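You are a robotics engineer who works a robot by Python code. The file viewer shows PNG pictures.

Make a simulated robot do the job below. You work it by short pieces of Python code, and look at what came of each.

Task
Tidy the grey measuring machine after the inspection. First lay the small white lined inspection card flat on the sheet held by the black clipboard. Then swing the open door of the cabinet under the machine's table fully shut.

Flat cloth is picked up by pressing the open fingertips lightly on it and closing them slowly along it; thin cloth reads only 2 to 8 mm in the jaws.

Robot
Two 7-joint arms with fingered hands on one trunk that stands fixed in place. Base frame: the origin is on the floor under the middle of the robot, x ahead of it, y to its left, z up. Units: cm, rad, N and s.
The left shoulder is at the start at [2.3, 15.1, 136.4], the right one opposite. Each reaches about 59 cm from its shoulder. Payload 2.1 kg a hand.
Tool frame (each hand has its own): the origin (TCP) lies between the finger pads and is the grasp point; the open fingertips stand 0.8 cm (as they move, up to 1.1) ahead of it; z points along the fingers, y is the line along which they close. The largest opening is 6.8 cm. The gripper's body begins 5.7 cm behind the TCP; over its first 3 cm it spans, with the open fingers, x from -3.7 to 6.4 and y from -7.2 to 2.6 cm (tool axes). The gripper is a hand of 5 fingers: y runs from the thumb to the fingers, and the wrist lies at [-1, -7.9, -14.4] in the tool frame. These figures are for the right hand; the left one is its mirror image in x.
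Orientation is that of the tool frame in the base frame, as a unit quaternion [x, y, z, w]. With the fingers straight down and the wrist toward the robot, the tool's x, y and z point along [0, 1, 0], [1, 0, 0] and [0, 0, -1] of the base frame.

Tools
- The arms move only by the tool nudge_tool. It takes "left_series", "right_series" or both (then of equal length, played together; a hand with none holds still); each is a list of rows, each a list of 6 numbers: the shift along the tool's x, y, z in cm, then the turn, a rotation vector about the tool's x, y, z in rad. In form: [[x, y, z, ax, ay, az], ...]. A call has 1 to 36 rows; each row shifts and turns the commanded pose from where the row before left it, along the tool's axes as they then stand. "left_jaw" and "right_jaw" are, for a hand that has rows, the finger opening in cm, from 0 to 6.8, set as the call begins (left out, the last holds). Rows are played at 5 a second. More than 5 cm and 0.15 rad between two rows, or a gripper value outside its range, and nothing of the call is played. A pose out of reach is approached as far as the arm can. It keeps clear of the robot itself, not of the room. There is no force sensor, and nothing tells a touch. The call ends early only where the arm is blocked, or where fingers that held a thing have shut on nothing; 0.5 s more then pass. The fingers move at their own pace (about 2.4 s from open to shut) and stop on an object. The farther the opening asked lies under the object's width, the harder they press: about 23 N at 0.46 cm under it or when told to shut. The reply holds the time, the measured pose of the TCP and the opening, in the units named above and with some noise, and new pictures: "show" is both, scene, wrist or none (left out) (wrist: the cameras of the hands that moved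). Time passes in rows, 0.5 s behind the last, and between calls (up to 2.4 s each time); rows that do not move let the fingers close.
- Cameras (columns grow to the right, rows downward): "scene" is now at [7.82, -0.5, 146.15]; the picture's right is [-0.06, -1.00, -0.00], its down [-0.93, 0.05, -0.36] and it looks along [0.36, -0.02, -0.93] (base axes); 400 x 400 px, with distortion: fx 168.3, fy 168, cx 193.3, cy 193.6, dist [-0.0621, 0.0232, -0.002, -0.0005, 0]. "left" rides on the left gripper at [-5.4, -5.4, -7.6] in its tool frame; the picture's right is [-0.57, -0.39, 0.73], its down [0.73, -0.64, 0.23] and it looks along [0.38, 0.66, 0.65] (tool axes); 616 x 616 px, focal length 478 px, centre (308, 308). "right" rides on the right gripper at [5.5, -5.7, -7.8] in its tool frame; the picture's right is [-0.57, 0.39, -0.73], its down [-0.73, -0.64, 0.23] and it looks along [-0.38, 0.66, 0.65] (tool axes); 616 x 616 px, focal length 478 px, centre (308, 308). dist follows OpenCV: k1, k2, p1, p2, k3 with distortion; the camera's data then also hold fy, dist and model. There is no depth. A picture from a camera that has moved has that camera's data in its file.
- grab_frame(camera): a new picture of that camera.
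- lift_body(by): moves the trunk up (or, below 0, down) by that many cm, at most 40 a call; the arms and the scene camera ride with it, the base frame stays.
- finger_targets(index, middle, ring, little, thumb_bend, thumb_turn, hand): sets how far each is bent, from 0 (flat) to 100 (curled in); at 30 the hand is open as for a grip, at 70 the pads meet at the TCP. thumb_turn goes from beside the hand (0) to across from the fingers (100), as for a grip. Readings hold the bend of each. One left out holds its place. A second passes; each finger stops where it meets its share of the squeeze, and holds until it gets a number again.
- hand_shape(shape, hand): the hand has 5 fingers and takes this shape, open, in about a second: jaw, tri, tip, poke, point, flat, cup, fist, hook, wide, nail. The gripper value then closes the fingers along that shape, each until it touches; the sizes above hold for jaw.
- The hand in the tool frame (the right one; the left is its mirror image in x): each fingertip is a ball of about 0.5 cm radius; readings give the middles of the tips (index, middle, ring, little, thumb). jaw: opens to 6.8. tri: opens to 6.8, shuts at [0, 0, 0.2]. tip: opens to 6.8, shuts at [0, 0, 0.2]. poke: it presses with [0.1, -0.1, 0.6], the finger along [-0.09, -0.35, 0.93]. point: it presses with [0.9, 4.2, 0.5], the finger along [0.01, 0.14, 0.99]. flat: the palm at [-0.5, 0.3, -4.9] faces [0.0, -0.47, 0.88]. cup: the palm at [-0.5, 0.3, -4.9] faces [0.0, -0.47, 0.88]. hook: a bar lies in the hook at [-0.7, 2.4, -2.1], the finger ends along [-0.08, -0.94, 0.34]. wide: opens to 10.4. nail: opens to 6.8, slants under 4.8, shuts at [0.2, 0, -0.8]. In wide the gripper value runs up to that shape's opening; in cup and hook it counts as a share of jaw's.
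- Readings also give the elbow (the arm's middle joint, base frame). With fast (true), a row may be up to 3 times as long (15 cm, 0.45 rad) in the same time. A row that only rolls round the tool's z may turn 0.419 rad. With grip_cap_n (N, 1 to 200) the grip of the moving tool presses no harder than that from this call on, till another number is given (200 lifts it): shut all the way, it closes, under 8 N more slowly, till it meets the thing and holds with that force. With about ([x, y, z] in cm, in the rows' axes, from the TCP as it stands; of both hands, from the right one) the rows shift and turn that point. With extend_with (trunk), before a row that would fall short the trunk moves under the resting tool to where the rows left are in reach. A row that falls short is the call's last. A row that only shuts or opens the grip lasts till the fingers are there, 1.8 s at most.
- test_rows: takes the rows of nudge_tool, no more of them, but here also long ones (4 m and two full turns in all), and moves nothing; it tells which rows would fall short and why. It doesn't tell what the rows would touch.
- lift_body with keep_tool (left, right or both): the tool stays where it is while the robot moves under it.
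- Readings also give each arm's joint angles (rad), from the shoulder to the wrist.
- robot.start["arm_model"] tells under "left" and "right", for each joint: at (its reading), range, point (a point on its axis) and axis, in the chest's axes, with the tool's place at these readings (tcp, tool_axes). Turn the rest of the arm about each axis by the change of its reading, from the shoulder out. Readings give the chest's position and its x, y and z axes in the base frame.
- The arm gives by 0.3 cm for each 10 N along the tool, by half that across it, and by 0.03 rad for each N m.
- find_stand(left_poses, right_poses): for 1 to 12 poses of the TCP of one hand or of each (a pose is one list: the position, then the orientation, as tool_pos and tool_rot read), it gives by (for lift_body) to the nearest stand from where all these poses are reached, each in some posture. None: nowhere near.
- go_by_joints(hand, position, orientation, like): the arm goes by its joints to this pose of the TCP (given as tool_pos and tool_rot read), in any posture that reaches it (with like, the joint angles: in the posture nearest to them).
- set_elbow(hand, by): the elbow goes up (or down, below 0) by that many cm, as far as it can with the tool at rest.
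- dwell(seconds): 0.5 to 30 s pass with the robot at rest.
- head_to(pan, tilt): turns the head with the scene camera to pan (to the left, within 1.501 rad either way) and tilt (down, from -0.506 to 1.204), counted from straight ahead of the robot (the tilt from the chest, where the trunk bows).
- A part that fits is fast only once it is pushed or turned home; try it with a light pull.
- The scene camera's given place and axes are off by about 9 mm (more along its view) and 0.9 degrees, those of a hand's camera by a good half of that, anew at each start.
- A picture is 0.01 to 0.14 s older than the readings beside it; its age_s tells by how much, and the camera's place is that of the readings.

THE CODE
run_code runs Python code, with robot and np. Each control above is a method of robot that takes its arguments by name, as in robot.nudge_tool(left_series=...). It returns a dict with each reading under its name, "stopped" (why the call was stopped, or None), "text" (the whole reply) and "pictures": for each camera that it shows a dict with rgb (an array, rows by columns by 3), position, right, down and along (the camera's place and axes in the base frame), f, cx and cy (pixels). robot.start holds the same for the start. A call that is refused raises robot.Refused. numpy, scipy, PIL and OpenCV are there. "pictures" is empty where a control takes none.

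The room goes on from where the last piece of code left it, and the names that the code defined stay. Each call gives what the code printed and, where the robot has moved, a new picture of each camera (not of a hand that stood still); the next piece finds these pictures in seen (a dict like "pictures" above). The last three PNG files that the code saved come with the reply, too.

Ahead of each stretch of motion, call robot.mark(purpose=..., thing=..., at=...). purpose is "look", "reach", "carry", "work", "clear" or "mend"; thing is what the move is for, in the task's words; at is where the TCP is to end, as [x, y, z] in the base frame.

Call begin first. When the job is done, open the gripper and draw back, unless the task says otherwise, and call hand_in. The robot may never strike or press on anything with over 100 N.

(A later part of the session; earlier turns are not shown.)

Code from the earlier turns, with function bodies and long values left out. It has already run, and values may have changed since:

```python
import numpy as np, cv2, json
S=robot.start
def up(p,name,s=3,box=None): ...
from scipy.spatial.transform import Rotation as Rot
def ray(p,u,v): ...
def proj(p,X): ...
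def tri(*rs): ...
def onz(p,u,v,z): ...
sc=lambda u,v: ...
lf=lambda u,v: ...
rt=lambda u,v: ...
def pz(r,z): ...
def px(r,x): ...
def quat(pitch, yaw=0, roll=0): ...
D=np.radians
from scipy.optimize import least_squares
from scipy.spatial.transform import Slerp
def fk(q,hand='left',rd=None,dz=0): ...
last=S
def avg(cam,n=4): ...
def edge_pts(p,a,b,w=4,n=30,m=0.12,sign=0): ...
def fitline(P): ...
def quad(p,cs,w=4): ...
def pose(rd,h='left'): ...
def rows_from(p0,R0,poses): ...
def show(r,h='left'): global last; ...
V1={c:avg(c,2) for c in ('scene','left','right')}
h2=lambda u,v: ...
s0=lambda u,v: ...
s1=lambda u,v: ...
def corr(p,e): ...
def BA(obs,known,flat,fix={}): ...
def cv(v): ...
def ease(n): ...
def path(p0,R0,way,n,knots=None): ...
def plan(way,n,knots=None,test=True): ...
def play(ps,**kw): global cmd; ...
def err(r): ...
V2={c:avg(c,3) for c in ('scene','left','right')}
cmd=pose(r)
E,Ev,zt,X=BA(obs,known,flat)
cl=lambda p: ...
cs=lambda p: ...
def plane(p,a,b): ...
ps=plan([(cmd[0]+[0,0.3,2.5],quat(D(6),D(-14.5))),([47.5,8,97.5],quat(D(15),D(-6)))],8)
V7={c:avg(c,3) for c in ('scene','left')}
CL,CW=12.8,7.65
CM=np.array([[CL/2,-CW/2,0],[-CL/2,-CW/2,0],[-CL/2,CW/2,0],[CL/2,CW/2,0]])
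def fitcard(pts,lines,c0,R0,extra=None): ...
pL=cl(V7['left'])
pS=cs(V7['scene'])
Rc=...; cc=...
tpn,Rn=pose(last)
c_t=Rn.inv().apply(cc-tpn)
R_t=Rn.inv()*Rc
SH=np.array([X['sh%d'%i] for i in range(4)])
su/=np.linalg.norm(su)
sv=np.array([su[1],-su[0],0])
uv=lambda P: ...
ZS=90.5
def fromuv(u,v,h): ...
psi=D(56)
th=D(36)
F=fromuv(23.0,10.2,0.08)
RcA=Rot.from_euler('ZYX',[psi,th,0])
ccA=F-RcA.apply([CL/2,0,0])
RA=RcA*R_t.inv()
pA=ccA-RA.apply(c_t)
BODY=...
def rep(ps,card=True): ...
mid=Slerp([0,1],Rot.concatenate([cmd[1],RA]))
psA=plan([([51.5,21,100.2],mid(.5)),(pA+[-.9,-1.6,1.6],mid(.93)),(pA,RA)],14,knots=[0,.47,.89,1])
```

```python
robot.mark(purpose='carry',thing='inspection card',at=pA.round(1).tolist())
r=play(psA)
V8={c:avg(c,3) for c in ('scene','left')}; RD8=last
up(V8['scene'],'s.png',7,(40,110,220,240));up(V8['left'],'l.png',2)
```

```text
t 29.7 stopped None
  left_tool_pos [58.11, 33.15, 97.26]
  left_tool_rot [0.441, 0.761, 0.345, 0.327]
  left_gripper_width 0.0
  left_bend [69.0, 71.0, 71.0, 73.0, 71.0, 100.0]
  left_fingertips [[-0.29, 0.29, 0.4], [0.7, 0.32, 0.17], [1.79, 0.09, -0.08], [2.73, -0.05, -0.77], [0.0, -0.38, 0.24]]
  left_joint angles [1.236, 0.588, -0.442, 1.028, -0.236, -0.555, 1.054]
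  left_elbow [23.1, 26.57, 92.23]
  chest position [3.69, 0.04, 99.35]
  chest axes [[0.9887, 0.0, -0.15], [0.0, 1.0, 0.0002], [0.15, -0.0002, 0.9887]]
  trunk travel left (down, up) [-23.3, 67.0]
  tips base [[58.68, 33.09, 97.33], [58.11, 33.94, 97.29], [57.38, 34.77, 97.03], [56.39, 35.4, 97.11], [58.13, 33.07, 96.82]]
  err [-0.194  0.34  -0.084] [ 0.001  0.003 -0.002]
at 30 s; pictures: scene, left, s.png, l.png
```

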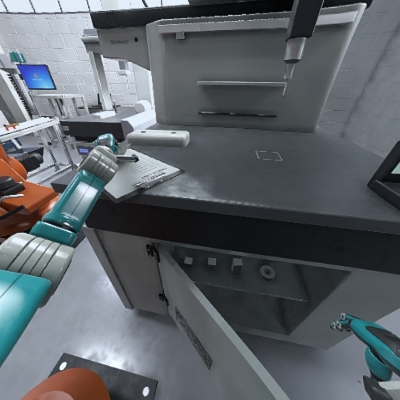

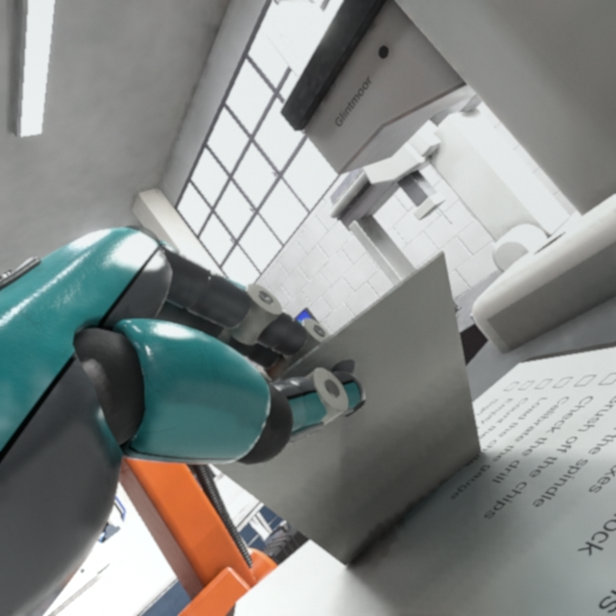

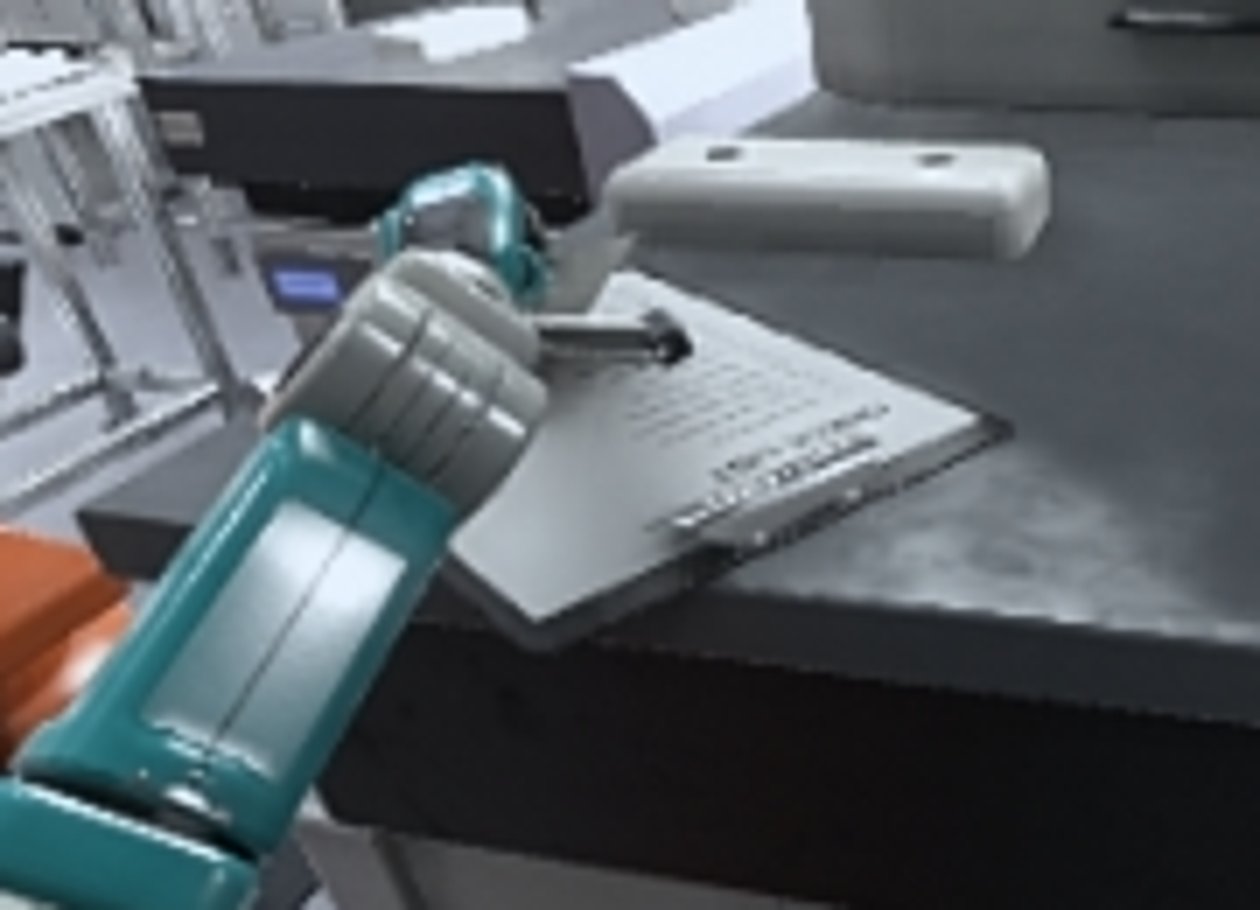

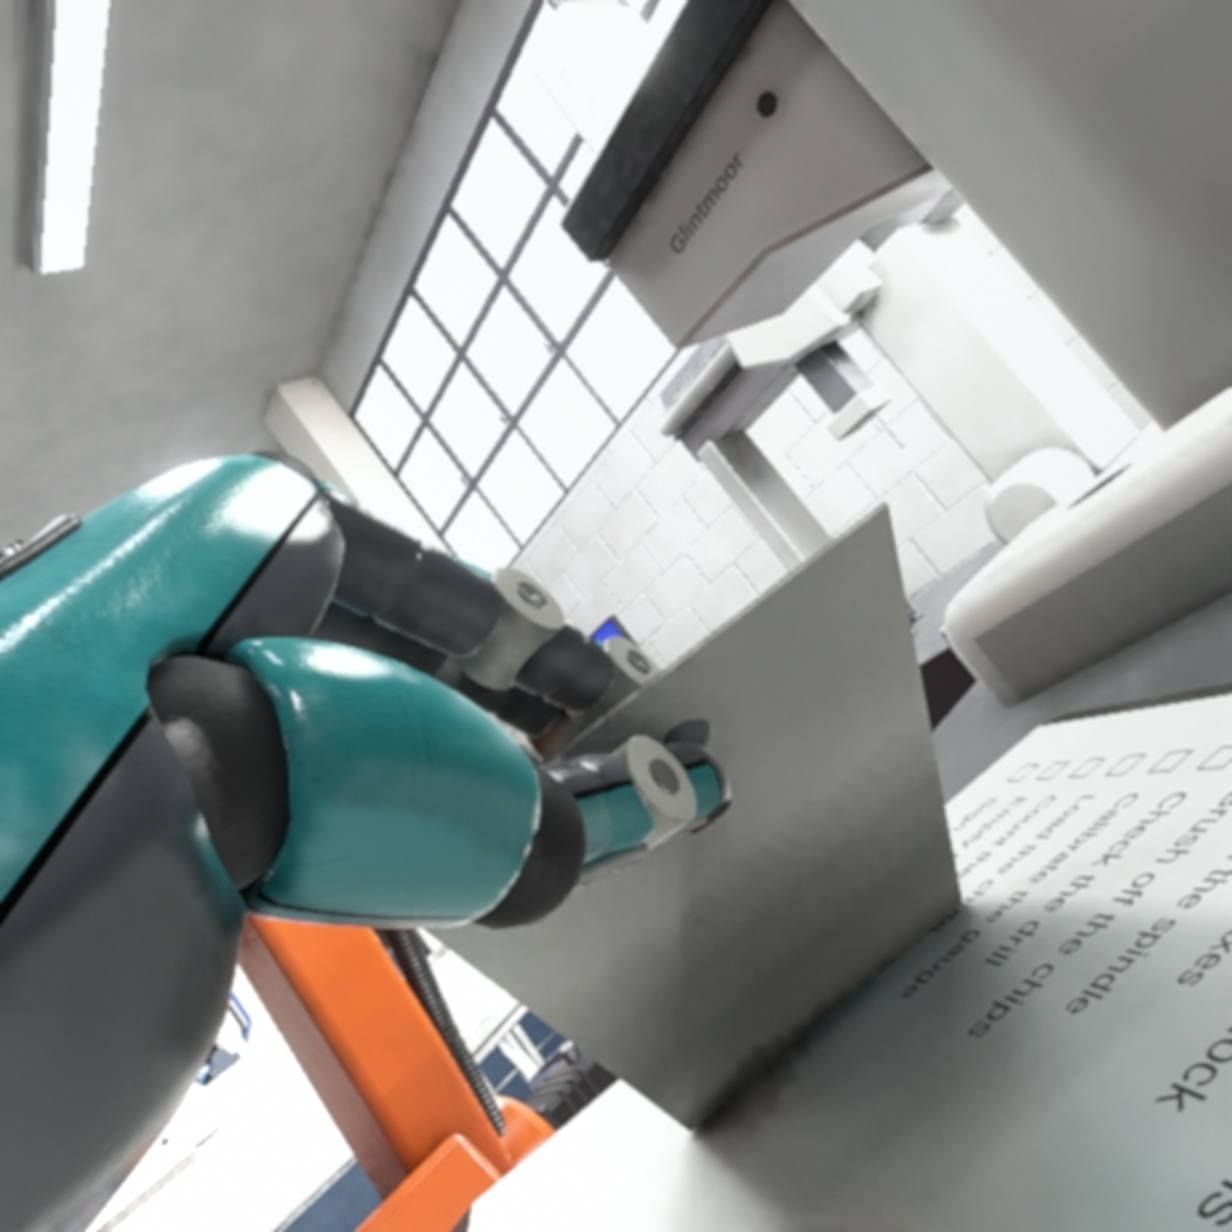

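```python
pL=cl(V8['left'])
Fe=np.array([onz(pL,*h2(961,906),ZS),onz(pL,*h2(695,1132),ZS)]);print('far edge',uv(Fe),'sheet corners',uv([onz(pL,*h2(1040,725),ZS),onz(pL,*h2(473,1203),ZS)]))
dirc=np.array([np.cos(psi),np.sin(psi),0])
T0=cmd[0]+cmd[1].apply([0,-.5,.2]);w=T0-F;a0=np.arctan2(w[2],-w@dirc);r0=np.hypot(w[2],w@dirc);side=w-dirc*(w@dirc);side[2]=0;print(np.degrees(a0),r0,side)
RB=quat(D(63),D(27),D(-5));sl=Slerp([0,1],Rot.concatenate([cmd[1],RB]))
N=21;psB=[];TT=[]
sm=lambda t:(lambda t:3*t*t-2*t**3)(np.clip(t,0,1))
for i in range(1,N+1):
    t=i*.2;s=sm(t/3.2);op=np.clip((t+.1)/1.6,0,1)
    tt=np.array([0,-.5-2.25*op,.2+.2*op])
    rr=r0+0.5*s+3.4*sm((t-2.2)/2.0)
    h=r0*np.sin(a0+(np.arcsin(.95/r0)-a0)*s)
    T=F+side-dirc*np.sqrt(rr*rr-h*h)+[0,0,h];R=sl(s);psB.append((T-R.apply(tt),R));TT.append(T)
print(uv(TT).round(1).tolist());rep(psB,False)
rows=rows_from(*cmd,psB);print(np.abs(rows).max(0),robot.test_rows(left_series=rows)['text'])
```

```text
far edge [[22.498 13.596  0.   ]
 [22.787  6.274  0.   ]] sheet corners [[29.625 21.231  0.   ]
 [29.639  0.274  0.   ]]
33.448393030139975 11.33399693211507 [-0.272  0.184  0.   ]
[[13.5, 9.4, 6.3], [13.4, 9.4, 6.1], [13.2, 9.4, 5.9], [13.0, 9.4, 5.6], [12.8, 9.3, 5.2], [12.5, 9.3, 4.8], [12.3, 9.3, 4.3], [12.1, 9.3, 3.8], [11.9, 9.3, 3.3], [11.7, 9.3, 2.8], [11.5, 9.3, 2.3], [11.3, 9.3, 1.9], [11.0, 9.2, 1.5], [10.5, 9.2, 1.3], [10.0, 9.2, 1.1], [9.5, 9.2, 1.0], [9.0, 9.1, 1.0], [8.6, 9.1, 1.0], [8.2, 9.1, 1.0], [7.9, 9.1, 1.0], [7.8, 9.1, 1.0]]
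 tcp [58.4 32.9 97.7] |cam x51 u2 v8 h6.2 |cable x49 u0 v6 h7.3 |thumbbase x53 u9 v6 h7.1 |wrist x43 u1 v-1 h3.0 |w2 x47 u5 v1 h5.3
 tcp [58.5 32.9 97.7] |cam x51 u2 v8 h6.4 |cable x49 u1 v6 h7.6 |thumbbase x53 u9 v6 h7.2 |wrist x43 u1 v-1 h3.3 |w2 x47 u5 v1 h5.6
 tcp [58.5 32.9 97.7] |cam x52 u2 v8 h6.6 |cable x49 u1 v6 h7.9 |thumbbase x53 u9 v6 h7.4 |wrist x43 u1 v-1 h3.7 |w2 x47 u5 v2 h5.9
 tcp [58.6 32.8 97.6] |cam x52 u2 v8 h6.8 |cable x49 u1 v6 h8.2 |thumbbase x53 u9 v6 h7.4 |wrist x43 u1 v-1 h4.2 |w2 x47 u5 v2 h6.2
 tcp [58.6 32.7 97.4] |cam x52 u2 v9 h7.0 |cable x49 u1 v6 h8.4 |thumbbase x54 u9 v7 h7.5 |wrist x43 u1 v-1 h4.6 |w2 x47 u5 v2 h6.4
 tcp [58.7 32.7 97.2] |cam x52 u2 v9 h7.1 |cable x49 u1 v7 h8.7 |thumbbase x54 u9 v7 h7.5 |wrist x44 u1 v-0 h5.0 |w2 x48 u5 v2 h6.7
 tcp [58.8 32.6 96.9] |cam x52 u2 v9 h7.2 |cable x49 u1 v7 h8.9 |thumbbase x54 u9 v7 h7.4 |wrist x44 u2 v-0 h5.5 |w2 x48 u5 v2 h6.9
 tcp [58.9 32.5 96.4] |cam x52 u2 v9 h7.2 |cable x50 u1 v7 h9.0 |thumbbase x54 u9 v7 h7.2 |wrist x44 u2 v0 h5.7 |w2 x48 u5 v3 h7.0
 tcp [58.9 32.3 95.8] |cam x52 u2 v9 h7.0 |cable x50 u1 v7 h8.9 |thumbbase x54 u9 v7 h6.8 |wrist x44 u2 v0 h5.9 |w2 x48 u5 v3 h6.9
 tcp [58.9 32.2 95.2] |cam x52 u2 v9 h6.8 |cable x50 u1 v7 h8.9 |thumbbase x54 u9 v7 h6.5 |wrist x45 u2 v1 h6.0 |w2 x49 u5 v3 h6.9
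 tcp [58.9 32.1 94.7] |cam x53 u2 v10 h6.6 |cable x50 u1 v7 h8.8 |thumbbase x54 u9 v8 h6.1 |wrist x45 u2 v1 h6.1 |w2 x49 u5 v3 h6.8
 tcp [58.8 31.9 94.2] |cam x53 u2 v10 h6.5 |cable x50 u1 v8 h8.7 |thumbbase x55 u9 v8 h5.8 |wrist x45 u2 v1 h6.2 |w2 x49 u6 v3 h6.7
 tcp [58.7 31.7 93.8] |cam x53 u2 v10 h6.3 |cable x50 u1 v8 h8.6 |thumbbase x55 u9 v8 h5.6 |wrist x45 u2 v1 h6.2 |w2 x49 u5 v4 h6.6
 tcp [58.5 31.3 93.4] |cam x53 u2 v10 h6.2 |cable x50 u0 v8 h8.6 |thumbbase x54 u9 v8 h5.3 |wrist x45 u2 v1 h6.2 |w2 x49 u5 v4 h6.5
 tcp [58.2 30.9 93.2] |cam x52 u1 v10 h6.1 |cable x50 u-0 v8 h8.5 |thumbbase x54 u8 v8 h5.2 |wrist x45 u1 v2 h6.2 |w2 x49 u5 v4 h6.5
 tcp [57.9 30.5 93.1] |cam x52 u1 v10 h6.0 |cable x50 u-1 v8 h8.5 |thumbbase x54 u8 v8 h5.1 |wrist x45 u1 v2 h6.3 |w2 x49 u4 v4 h6.5
 tcp [57.7 30.1 93.1] |cam x52 u0 v10 h6.0 |cable x49 u-1 v8 h8.5 |thumbbase x54 u7 v8 h5.1 |wrist x45 u0 v2 h6.3 |w2 x48 u4 v4 h6.5
 tcp [57.4 29.7 93.1] |cam x52 u-0 v10 h6.0 |cable x49 u-2 v8 h8.5 |thumbbase x53 u7 v8 h5.1 |wrist x44 u0 v1 h6.3 |w2 x48 u3 v4 h6.5
 tcp [57.2 29.4 93.1] |cam x51 u-0 v10 h6.0 |cable x49 u-2 v8 h8.5 |thumbbase x53 u6 v8 h5.1 |wrist x44 u-0 v1 h6.3 |w2 x48 u3 v4 h6.5
 tcp [57.  29.1 93.1] |cam x51 u-1 v10 h6.0 |cable x49 u-2 v8 h8.5 |thumbbase x53 u6 v8 h5.1 |wrist x44 u-1 v1 h6.3 |w2 x48 u3 v4 h6.5
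 tcp [57.  29.1 93.1] |cam x51 u-1 v10 h6.0 |cable x49 u-2 v8 h8.5 |thumbbase x53 u6 v8 h5.1 |wrist x44 u-1 v1 h6.3 |w2 x48 u3 v4 h6.5
[0.245 0.47  0.424 0.047 0.011 0.003] every row is in reach
left fingertips at the last pose, as now bent (base frame): [[57.4, 29.1, 93.0], [56.9, 30.0, 93.1], [56.1, 30.8, 93.0], [55.2, 31.4, 93.6], [56.7, 29.0, 92.8]]
at 30 s; pictures: scene
```

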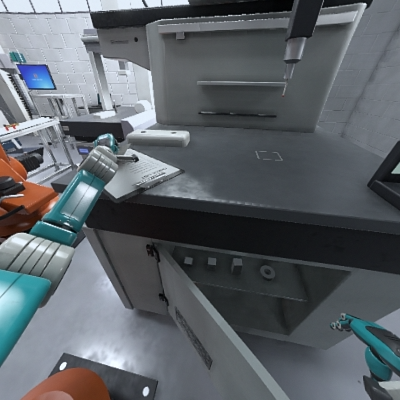

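```python
psB=[]
for i in range(1,N+1):
    t=i*.2;s=sm(t/3.2);op=np.clip((t-.2)/1.6,0,1)
    tt=np.array([0,-.5-2.25*op,.2+.2*op]);R=sl(s);psB.append((TT[i-1]-R.apply(tt),R))
robot.mark(purpose='carry',thing='inspection card',at=psB[-1][0].round(1).tolist())
r=play(psB,left_jaw=4.5)
V9={c:avg(c,3) for c in ('scene','left')}; RD9=last
up(V9['scene'],'s.png',7,(40,110,220,240));up(V9['left'],'l.png',2)
```

```text
t 34.3 stopped None
  left_tool_pos [56.84, 29.32, 93.15]
  left_tool_rot [0.498, 0.834, 0.176, 0.16]
  left_gripper_width 4.6
  left_bend [43.0, 43.0, 43.0, 43.0, 43.0, 99.0]
  left_fingertips [[-0.44, 2.83, 0.21], [0.81, 2.69, 0.27], [1.8, 2.76, 0.01], [2.76, 2.9, -0.8], [0.01, -2.81, 0.22]]
  left_joint angles [1.405, 0.531, -0.567, 0.965, 0.237, -1.04, 0.66]
  left_elbow [24.33, 25.12, 95.31]
  chest position [3.79, -0.03, 99.5]
  chest axes [[0.9887, 0.0, -0.1502], [0.0, 1.0, 0.0002], [0.1502, -0.0002, 0.9887]]
  trunk travel left (down, up) [-23.3, 67.0]
  tips base [[59.32, 30.21, 94.29], [58.68, 31.26, 94.05], [58.17, 32.14, 94.23], [57.48, 32.94, 94.92], [54.76, 28.12, 91.68]]
  err [-0.148  0.26   0.021] [-0.004 -0.003  0.001]
at 34 s; pictures: scene, left, s.png, l.png
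```

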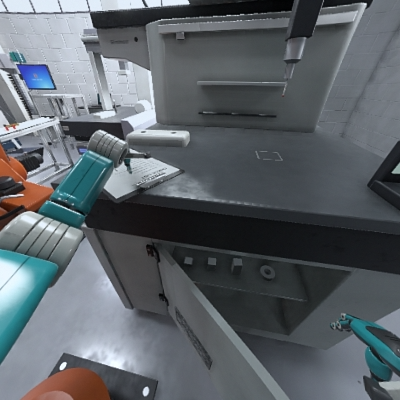

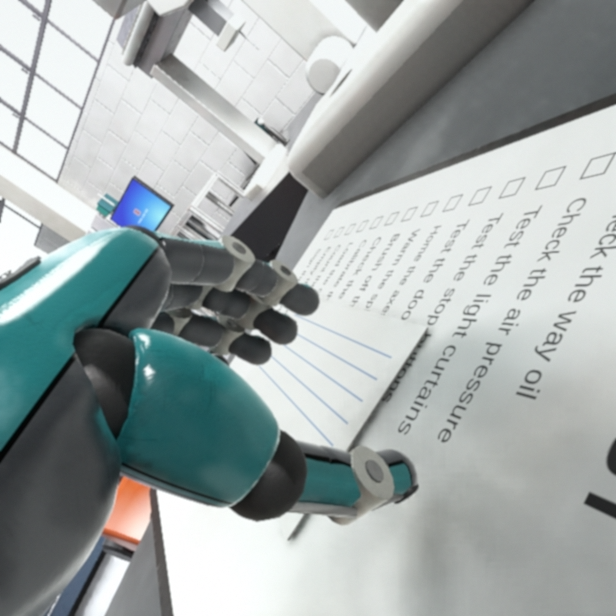

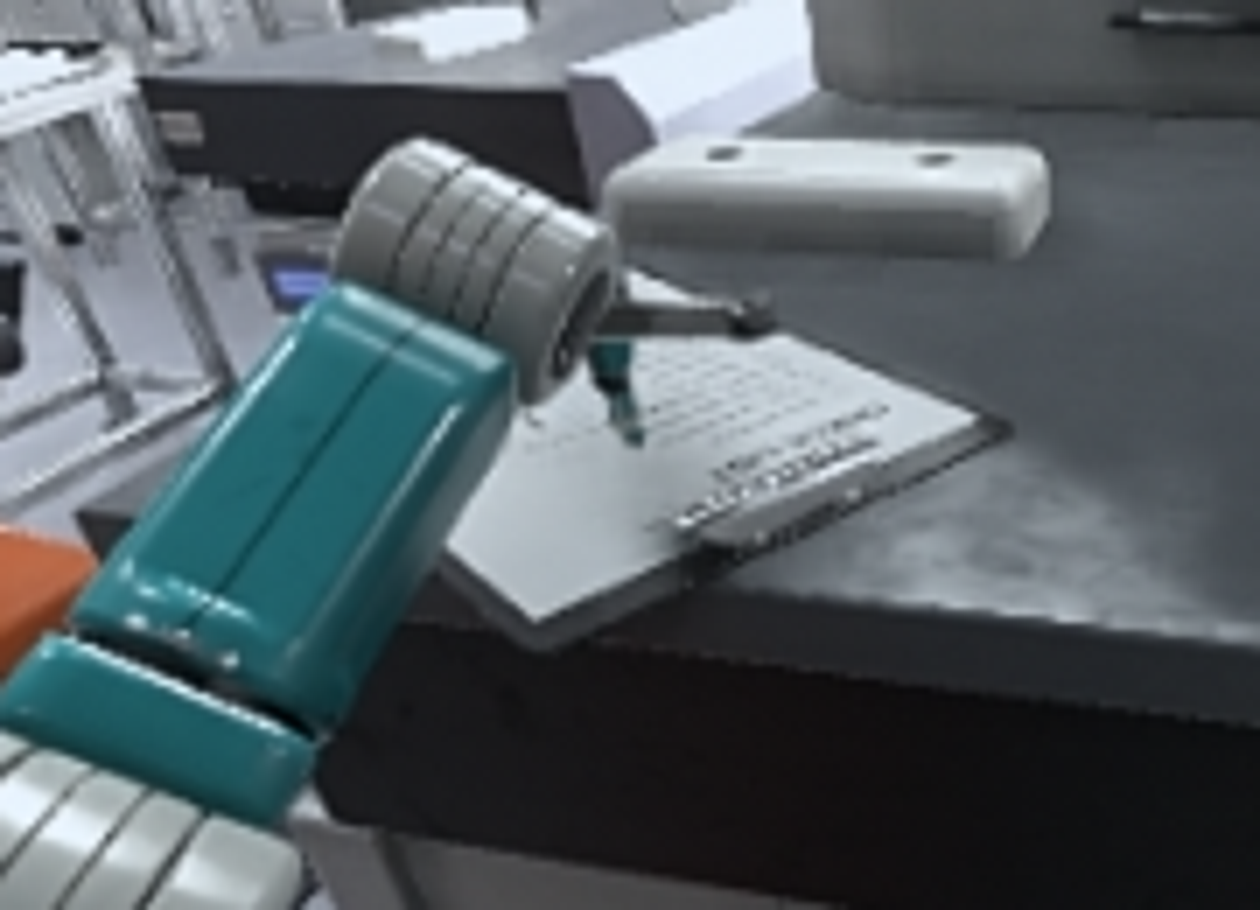

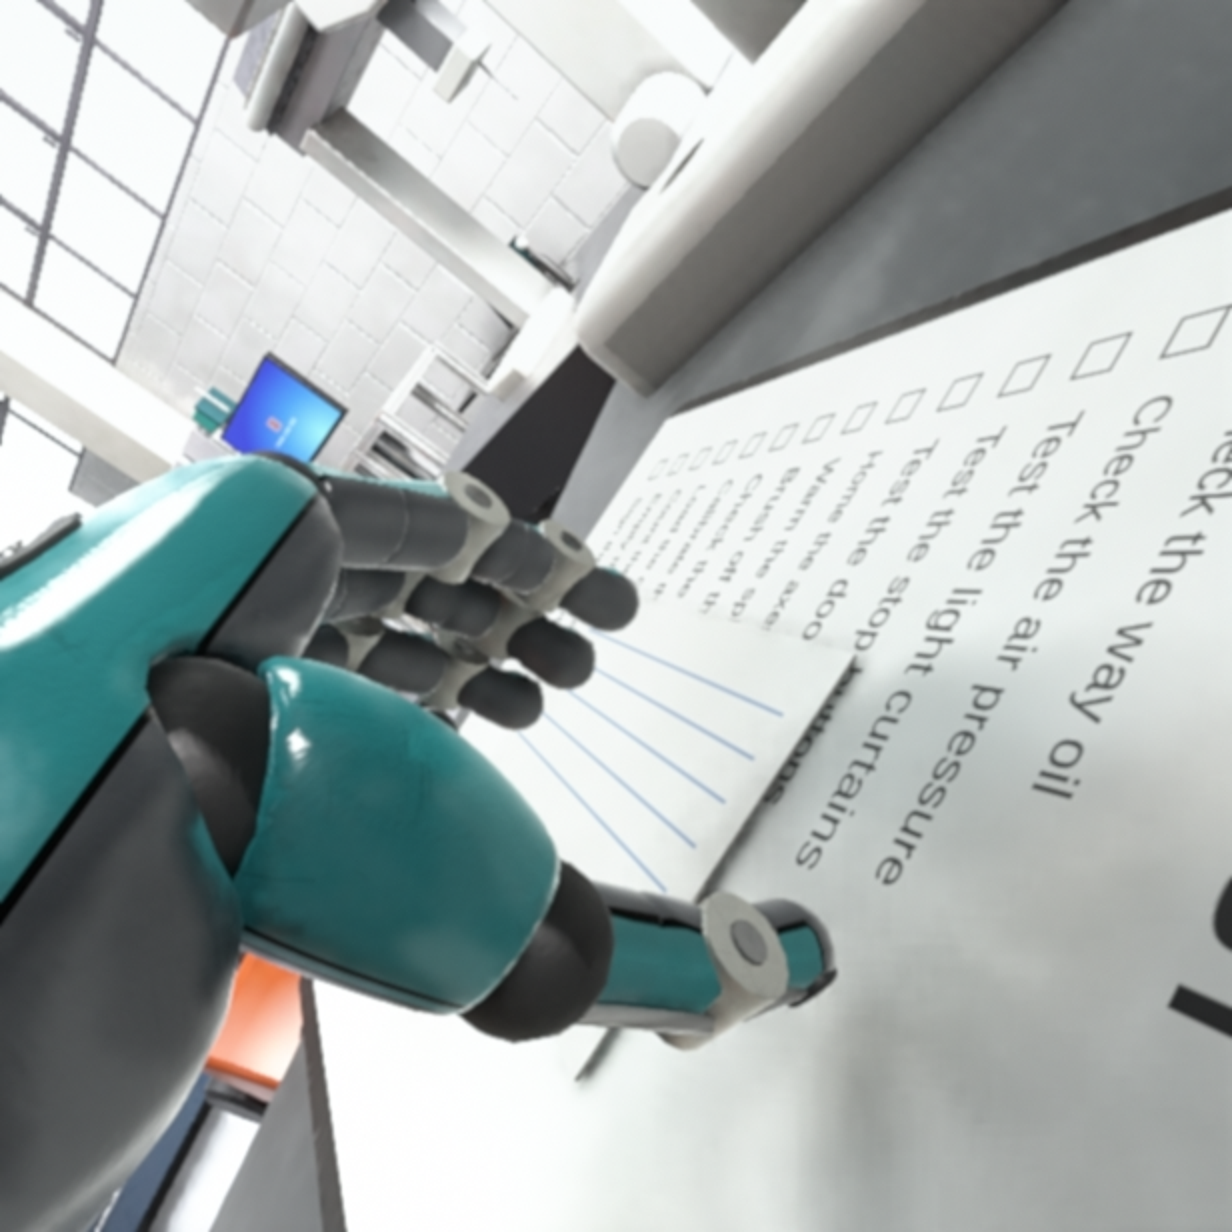

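```python
pL=cl(V9['left'])
print('near corners',uv([onz(pL,*h2(853,655),ZS+.08),onz(pL,*h2(574,1078),ZS+.08)]),'sheet corner',uv(onz(pL,*h2(665,419),ZS)))
for n in ('hs','hs2','bl','br','oc','shelf'): print(n,X[n])
up(V9['scene'],'s.png',5,(110,220,400,400))
up(V1['left'],'l.png',6,(350,320,616,460))
up(V2['scene'],'r.png',8,(90,105,330,245))
print(last['right_tool_pos'],last['right_tool_rot'],last['right_elbow'],last['right_joint angles'])
```

```text
near corners [[11.74  13.108  0.08 ]
 [12.384  5.418  0.08 ]] sheet corner [[30.444 21.519  0.   ]]
hs [47.741 23.614 66.425]
hs2 [46.72  22.346 35.157]
bl [48.101 42.086  9.313]
br [ 48.073 -55.394  12.903]
oc [ 50.414 -39.161  11.942]
shelf [ 53.556 -38.425  40.77 ]
[26.52, -21.41, 77.76] [0.705, 0.706, -0.041, -0.044] [4.19, -33.23, 86.62] [-0.154, 0.953, 0.192, 2.525, 0.752, -1.529, 0.646]
at 34 s; pictures: s.png, l.png, r.png
```

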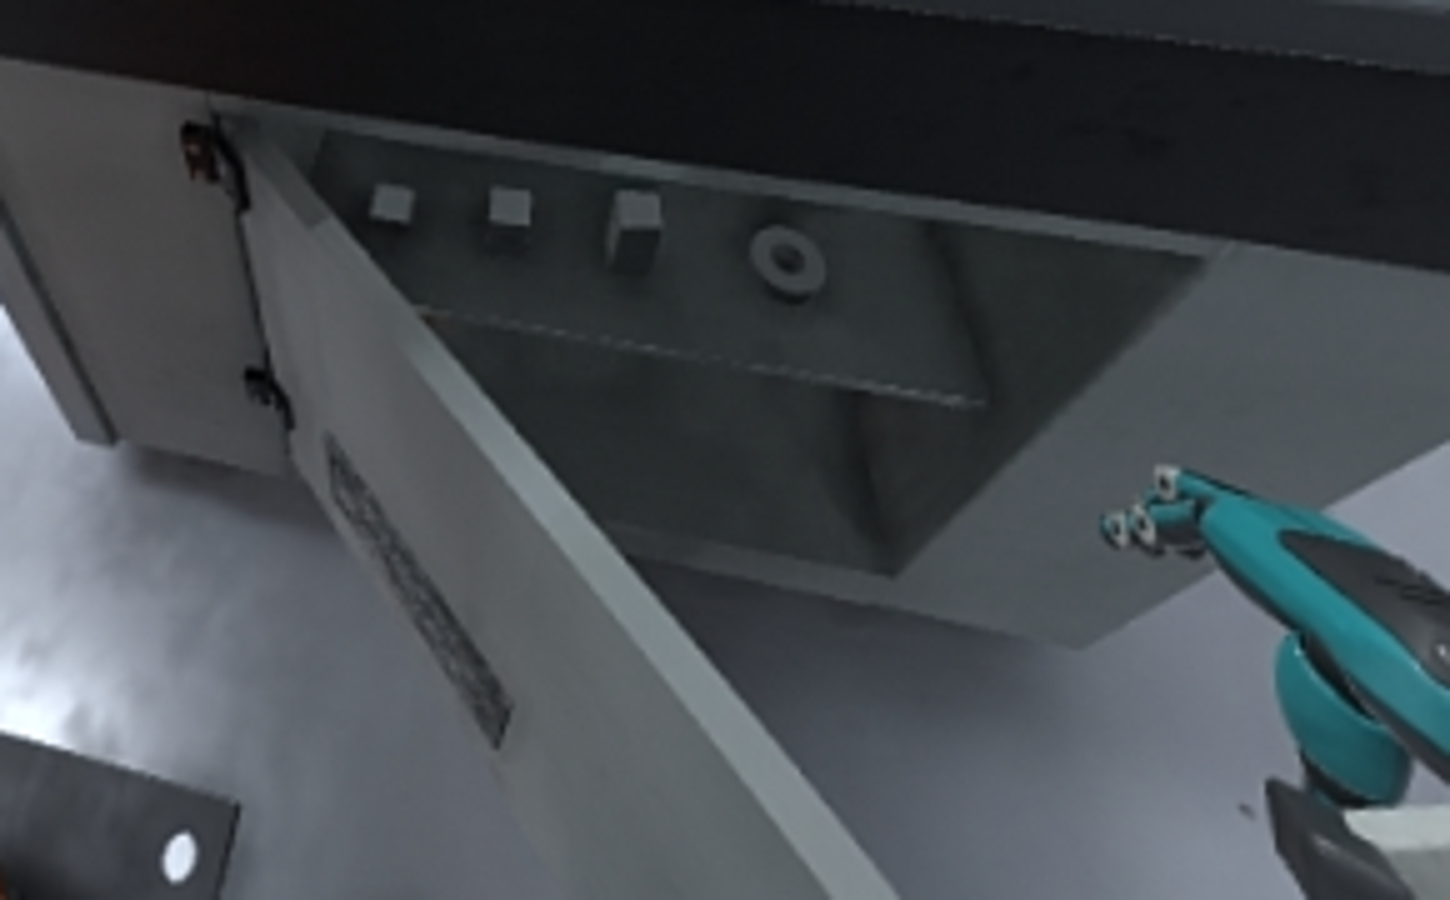

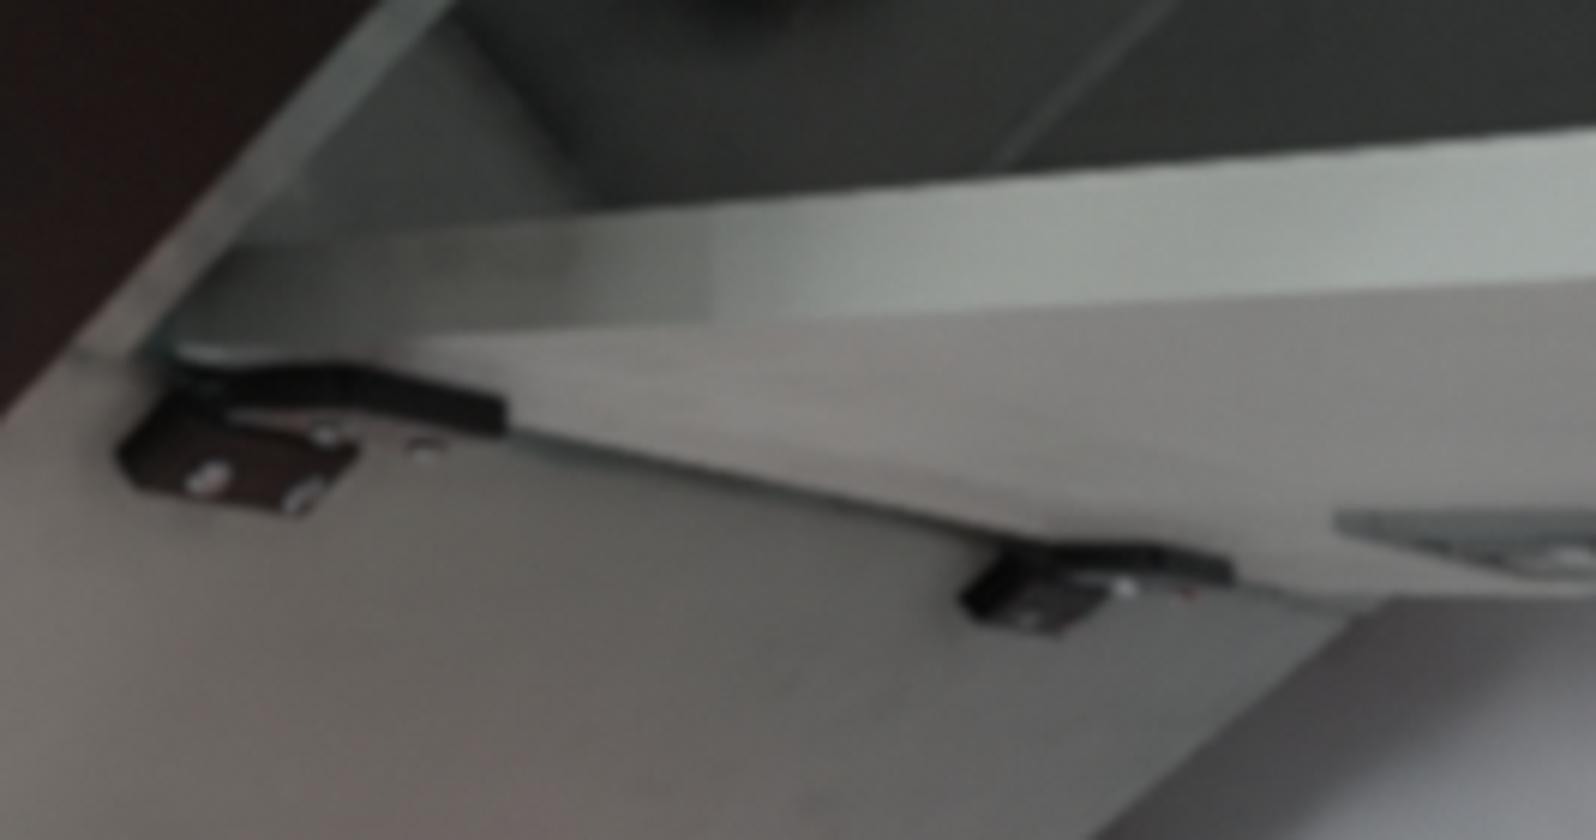

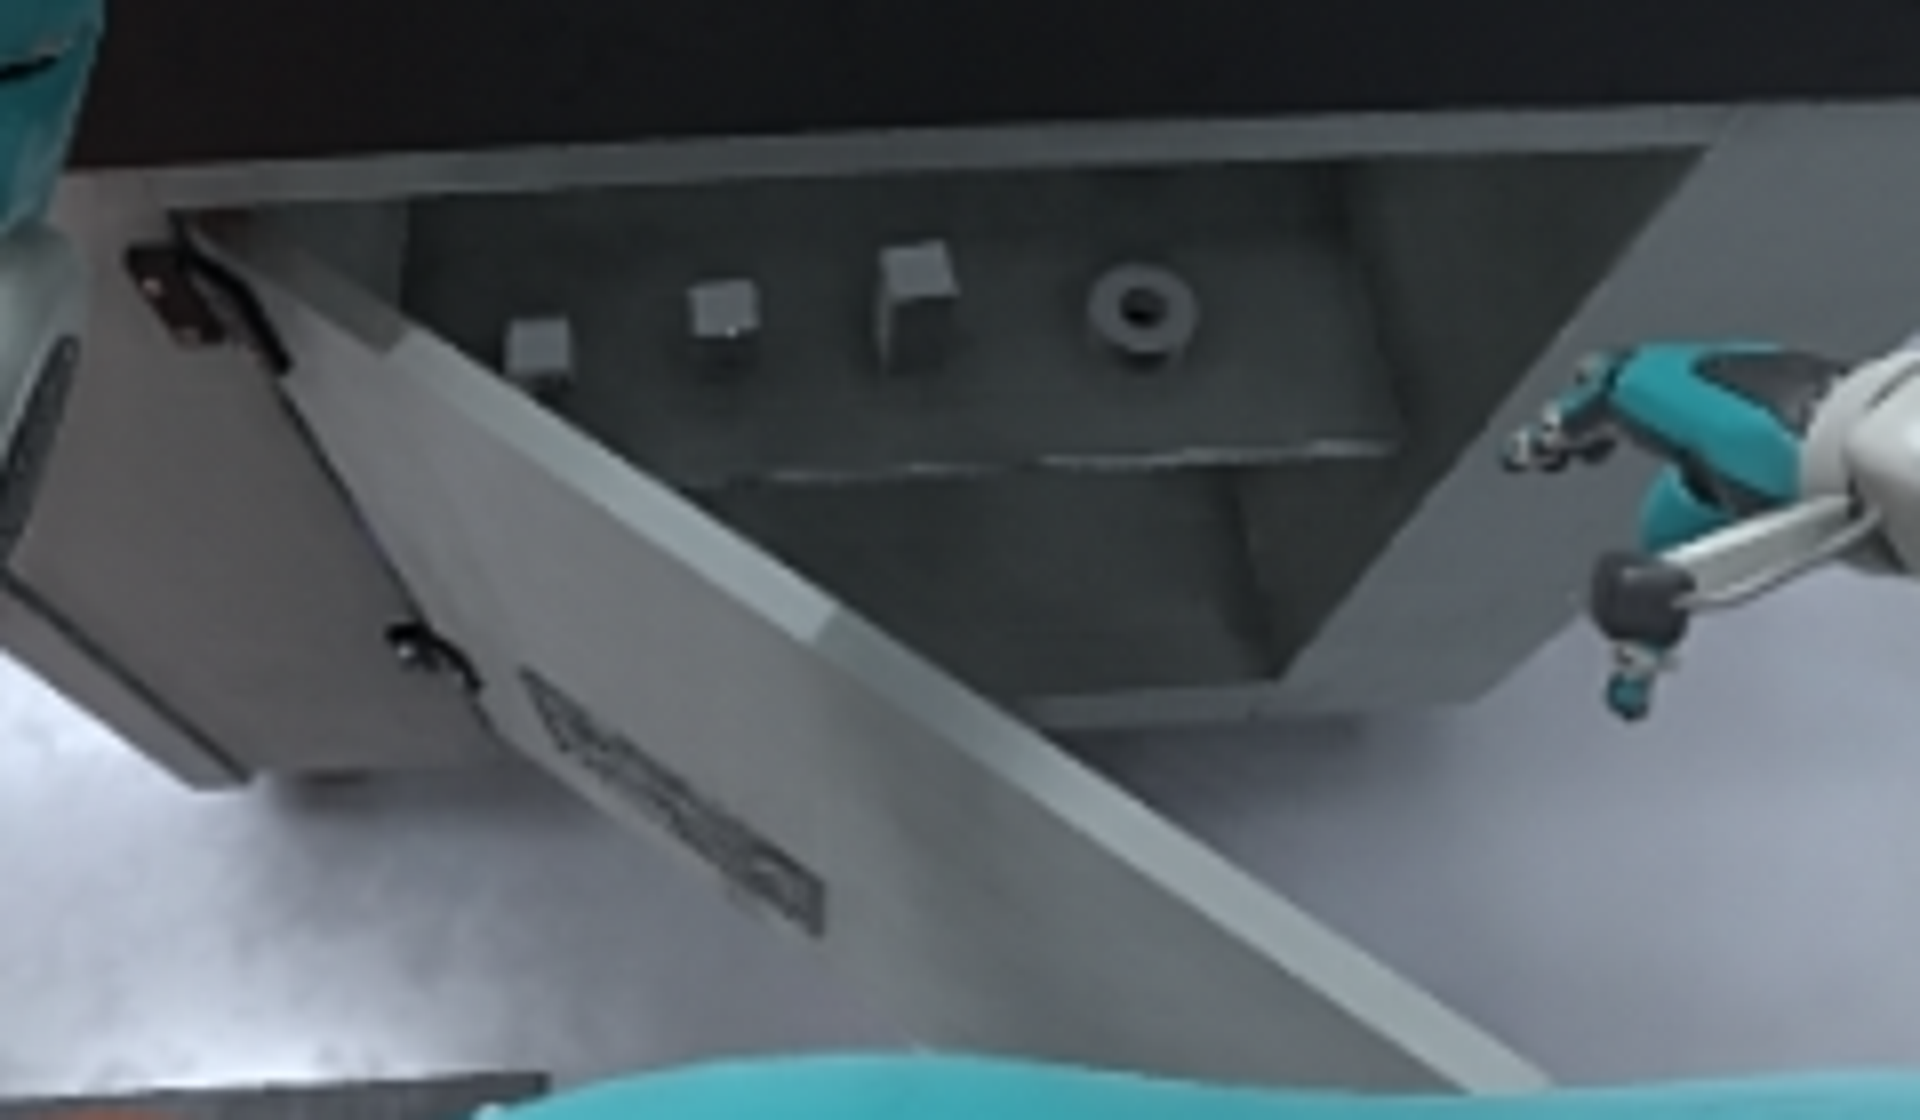

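```python
def eplane(p,a,b,w=3):
    P=edge_pts(p,a,b,w,m=.05);l=fitline(P)
    e=np.abs(P@l[:2]+l[2]);P=P[e<=np.percentile(e,75)];l=fitline(P)
    f=lambda q:q-l[:2]*(l@np.r_[q,1]);return plane(p,f(P[0]),f(P[-1])),(p,f(P[0]),f(P[-1]))
pS=cs(V9['scene'])
a9=lambda u,v:np.array([110+u/5-.5,220+v/5-.5]);a2=lambda u,v:np.array([90+u/8-.5,105+v/8-.5]);a1=lambda u,v:np.array([350+u/6-.5,320+v/6-.5])
def fit3(segs,mk,x0):
    def f(x):
        P,d=mk(x);r=[]
        for p,a,b in segs:
            n=np.cross(P-p['position'],d);n/=np.linalg.norm(n)
            r+=[n@ray(p,*a)[1]*300,n@ray(p,*b)[1]*300]
        return r
    s=least_squares(f,x0);print(s.x,s.fun.round(1));return s.x
top=[eplane(pS,a9(410,355),a9(825,890),2)[1],eplane(cv('s2'),a2(420,375),a2(1440,1075),2)[1],eplane(cv('l1'),a1(750,320),a1(1590,278))[1],eplane(cv('l0'),h2(1080,789),h2(1230,787))[1],eplane(cv('s1'),s1(700,765),s1(870,880),2)[1]]
dt=fit3(top,lambda x:(np.array([x[0],0,x[1]]),np.array([np.sin(x[2]),np.cos(x[2]),0])),[31,68,.7])
op=[eplane(pS,a9(340,130),a9(1190,255),2)[1],eplane(cv('s2'),a2(430,197),a2(1690,148),2)[1],eplane(cv('l1'),h2(870,625),h2(1100,368))[1],eplane(cv('r1'),h2(200,365),h2(520,735))[1],eplane(cv('r2'),(318,2),(462,252),4)[1]]
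ot=fit3(op,lambda x:(np.array([x[0],0,x[1]]),np.array([0,1,0])),[49,70])
rg=[eplane(pS,a9(1200,263),a9(900,572),2)[1],eplane(cv('s2'),a2(1700,155),a2(1285,675),2)[1],eplane(cv('r1'),h2(160,816),h2(525,743))[1],eplane(cv('r2'),(168,366),(355,338),4)[1]]
orr=fit3(rg,lambda x:(np.array([x[0],x[1],0]),np.array([0,0,1])),[49,-39])
bd=[eplane(pS,a9(10,58),a9(1440,270),2)[1],eplane(cv('s2'),a2(100,170),a2(1900,100),2)[1],eplane(cv('l1'),h2(530,975),h2(1228,197))[1],eplane(cv('r1'),h2(2,110),h2(760,975))[1],eplane(cv('r2'),(372,2),(500,245),4)[1]]
bb=fit3(bd,lambda x:(np.array([x[0],0,x[1]]),np.array([0,1,0])),[49,74])
print('door hinge-side top corner',tri(ray(cv('l1'),*a1(175,352)),ray(cv('s2'),*a2(192,232)),ray(pS,*a9(222,125))),onz(cv('l1'),*a1(175,352),dt[1]))
print('opening corner',px(ray(cv('r1'),*h2(530,743)),ot[0]),px(ray(pS,*a9(1205,258)),ot[0]))
```

```text
[30.616 69.228  0.694] [ 0.9  0.7 -0.3 -0.5 -0.3 -0.6  0.2  0.3 -0.1 -0.1]
[48.971 69.422] [ 0.1  0.8  0.1  0.9 -0.4 -0.3 -0.4  0.1 -0.5  0.3]
[ 49.152 -38.164] [ 0.3  0.1 -0.2 -0.4  0.5  0.7  0.4 -1. ]
[47.675 72.824] [-0.7  1.   0.2  1.2 -0.3 -0.2 -0.8  0.5 -0.5  0.3]
door hinge-side top corner (array([48.938, 21.597, 68.102]), array([0.259, 0.114, 0.159])) [48.318 21.315 69.228]
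opening corner [ 48.971 -38.249  69.168] [ 48.971 -37.657  69.651]
at 34 s; pictures: none, as the robot has not moved
```

```python
H=np.array([48.8,21.8,0]);A0=0.694
tipd=np.array([0.7,3.93,0.25])
def doorpose(a,r=25,z=65,off=0.5,pitch=57):
    d=np.array([-np.sin(a),-np.cos(a),0]);n=np.array([-np.cos(a),np.sin(a),0])
    R=quat(D(pitch),D(-10)-a*.55);T=H+r*d+off*n+[0,0,z]
    return T-R.apply(tipd),R
pre=doorpose(A0,off=3.5);print(pre[0])
way=[(cmd[0]+[-1.2,-1.0,3.2],quat(D(62),D(25),D(-4))),([47,20,98.5],quat(D(58),D(10))),([39.5,12.5,93],quat(D(56),D(-6))),([35.5,9.5,82],quat(D(56),D(-18))),([28.8,7.3,70.5],quat(D(57),D(-29))),pre]
psC=plan(way,20)
tips=np.array(S['left_fingertips']);nd=np.array([-np.cos(A0),np.sin(A0),0]);shl=np.array([5.4,15.05,99.3])
for p,R in psC:
    T=p+R.apply(tips);w=p+R.apply([1,-7.9,-14.4])
    print(p.round(1),'tips xmax %.1f zmin %.1f door %.1f'%(T[:,0].max()+.5,T[:,2].min()-.6,((T-H)@nd).min()-.5),'thumb uv',uv(T[4]).round(1),'wrist-sh %.1f'%np.linalg.norm(w-shl))
print(robot.test_rows(left_series=rows_from(*cmd,psC+[doorpose(a) for a in np.linspace(A0,-.045,12)]))['text'])
```

```text
[26.835  6.039 63.069]
max step 4.35 0.098
every row is in reach
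left fingertips at the last pose, as now bent (base frame): [[28.7, 4.5, 64.3], [29.2, 5.6, 64.3], [29.7, 6.4, 64.6], [29.9, 7.5, 65.3], [24.8, 7.3, 61.3]]
[56.7 28.8 94.3] tips xmax 60.4 zmin 91.9 door -3.7 thumb uv [[6.5 8.4 2. ]] wrist-sh 39.6
[56.1 28.3 95.9] tips xmax 59.8 zmin 93.4 door -3.6 thumb uv [[5.8 8.1 3.5]] wrist-sh 39.1
[55.  27.4 96.8] tips xmax 58.8 zmin 94.3 door -3.5 thumb uv [[4.6 7.5 4.4]] wrist-sh 37.8
[53.2 25.8 97.6] tips xmax 57.0 zmin 94.9 door -3.3 thumb uv [[2.3 6.6 5. ]] wrist-sh 35.6
[50.7 23.4 98.1] tips xmax 54.5 zmin 95.5 door -3.0 thumb uv [[-0.7  5.5  5.6]] wrist-sh 32.6
[47.9 20.8 98.5] tips xmax 51.7 zmin 95.7 door -2.8 thumb uv [[-4.2  4.2  5.8]] wrist-sh 29.4
[45.2 18.3 98.1] tips xmax 49.2 zmin 95.3 door -2.6 thumb uv [[-7.5  3.1  5.4]] wrist-sh 26.4
[42.5 15.4 96.4] tips xmax 46.5 zmin 93.5 door -2.5 thumb uv [[-11.    2.1   3.6]] wrist-sh 23.1
[40.1 13.  93.8] tips xmax 44.1 zmin 91.0 door -2.3 thumb uv [[-14.    1.1   1.1]] wrist-sh 20.4
[38.4 11.6 90.9] tips xmax 42.5 zmin 88.0 door -2.0 thumb uv [[-15.9   0.3  -1.9]] wrist-sh 18.8
[37.2 10.5 86.9] tips xmax 41.3 zmin 84.0 door -1.8 thumb uv [[-17.3  -0.3  -5.9]] wrist-sh 18.4
[35.8  9.7 82.8] tips xmax 40.0 zmin 80.0 door -1.4 thumb uv [[-18.5  -1.   -9.9]] wrist-sh 19.0
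[34.1  8.9 79.4] tips xmax 38.3 zmin 76.5 door -0.6 thumb uv [[-19.8  -2.2 -13.4]] wrist-sh 19.7
[32.   8.3 76.2] tips xmax 36.3 zmin 73.4 door 0.6 thumb uv [[-21.2  -3.7 -16.5]] wrist-sh 20.7
[30.1  7.8 73.3] tips xmax 34.4 zmin 70.5 door 1.6 thumb uv [[-22.5  -5.1 -19.4]] wrist-sh 22.0
[28.8  7.3 70.5] tips xmax 33.1 zmin 67.7 door 2.3 thumb uv [[-23.5  -6.  -22.2]] wrist-sh 23.8
[28.   6.9 68. ] tips xmax 32.3 zmin 65.2 door 2.6 thumb uv [[-24.2  -6.5 -24.7]] wrist-sh 25.8
[27.4  6.5 65.8] tips xmax 31.7 zmin 63.0 door 2.8 thumb uv [[-24.8  -6.8 -26.9]] wrist-sh 27.6
[27.   6.2 64.1] tips xmax 31.3 zmin 61.3 door 2.9 thumb uv [[-25.2  -6.9 -28.6]] wrist-sh 29.1
[26.8  6.  63.1] tips xmax 31.1 zmin 60.3 door 2.9 thumb uv [[-25.4  -7.  -29.6]] wrist-sh 30.1
every row is in reach
left fingertips at the last pose, as now bent (base frame): [[48.3, -4.0, 64.3], [48.4, -2.8, 64.3], [48.4, -1.8, 64.6], [48.2, -0.8, 65.3], [43.6, -2.9, 61.4]]
at 34 s; pictures: scene
```

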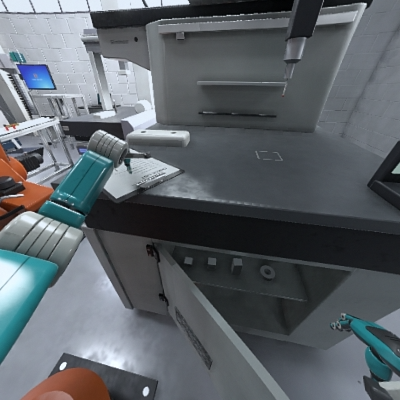

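```python
way=[(cmd[0]+[-1.2,-1.0,3.0],quat(D(62),D(25),D(-4))),([47.5,20,98],quat(D(58),D(10))),([40.5,12,92.5],quat(D(57),D(-6))),([36,9,82],quat(D(57),D(-18))),([28.6,7.2,70.5],quat(D(57),D(-29))),pre]
psC=plan(way,22)
robot.mark(purpose='reach',thing='cabinet door',at=pre[0].round(1).tolist())
r=play(psC,left_jaw=6.8,grip_cap_n=200)
V10={c:avg(c,3) for c in ('scene','left')}; RD10=last
up(V10['scene'],'s.png',8,(60,135,200,215))
```

```text
max step 3.93 0.088
every row is in reach
left fingertips at the last pose, as now bent (base frame): [[28.7, 4.5, 64.3], [29.2, 5.5, 64.3], [29.7, 6.4, 64.6], [29.9, 7.5, 65.3], [24.9, 7.3, 61.3]]
t 39.7 stopped None
  left_tool_pos [26.75, 6.14, 63.09]
  left_tool_rot [0.838, 0.466, 0.141, 0.247]
  left_gripper_width 6.31
  left_bend [31.0, 30.0, 30.0, 31.0, 33.0, 97.0]
  left_fingertips [[-0.37, 3.79, 0.17], [0.8, 3.83, 0.31], [1.61, 3.92, -0.02], [2.83, 3.8, -1.29], [-0.05, -3.92, 0.05]]
  left_joint angles [-0.276, 0.466, -0.468, 1.815, -0.99, -0.005, 1.18]
  left_elbow [-0.98, 23.91, 80.24]
  chest position [3.47, 0.05, 99.42]
  chest axes [[0.9889, 0.0001, -0.1483], [0.0, 1.0, 0.0007], [0.1483, -0.0007, 0.9889]]
  trunk travel left (down, up) [-23.3, 67.0]
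  tips base [[29.33, 4.1, 65.01], [30.04, 5.03, 64.92], [30.38, 5.78, 65.25], [30.34, 7.22, 66.26], [23.96, 7.82, 60.91]]
  err [-0.085  0.101  0.021] [ 0.005 -0.004  0.002]
at 40 s; pictures: scene, left, s.png
```

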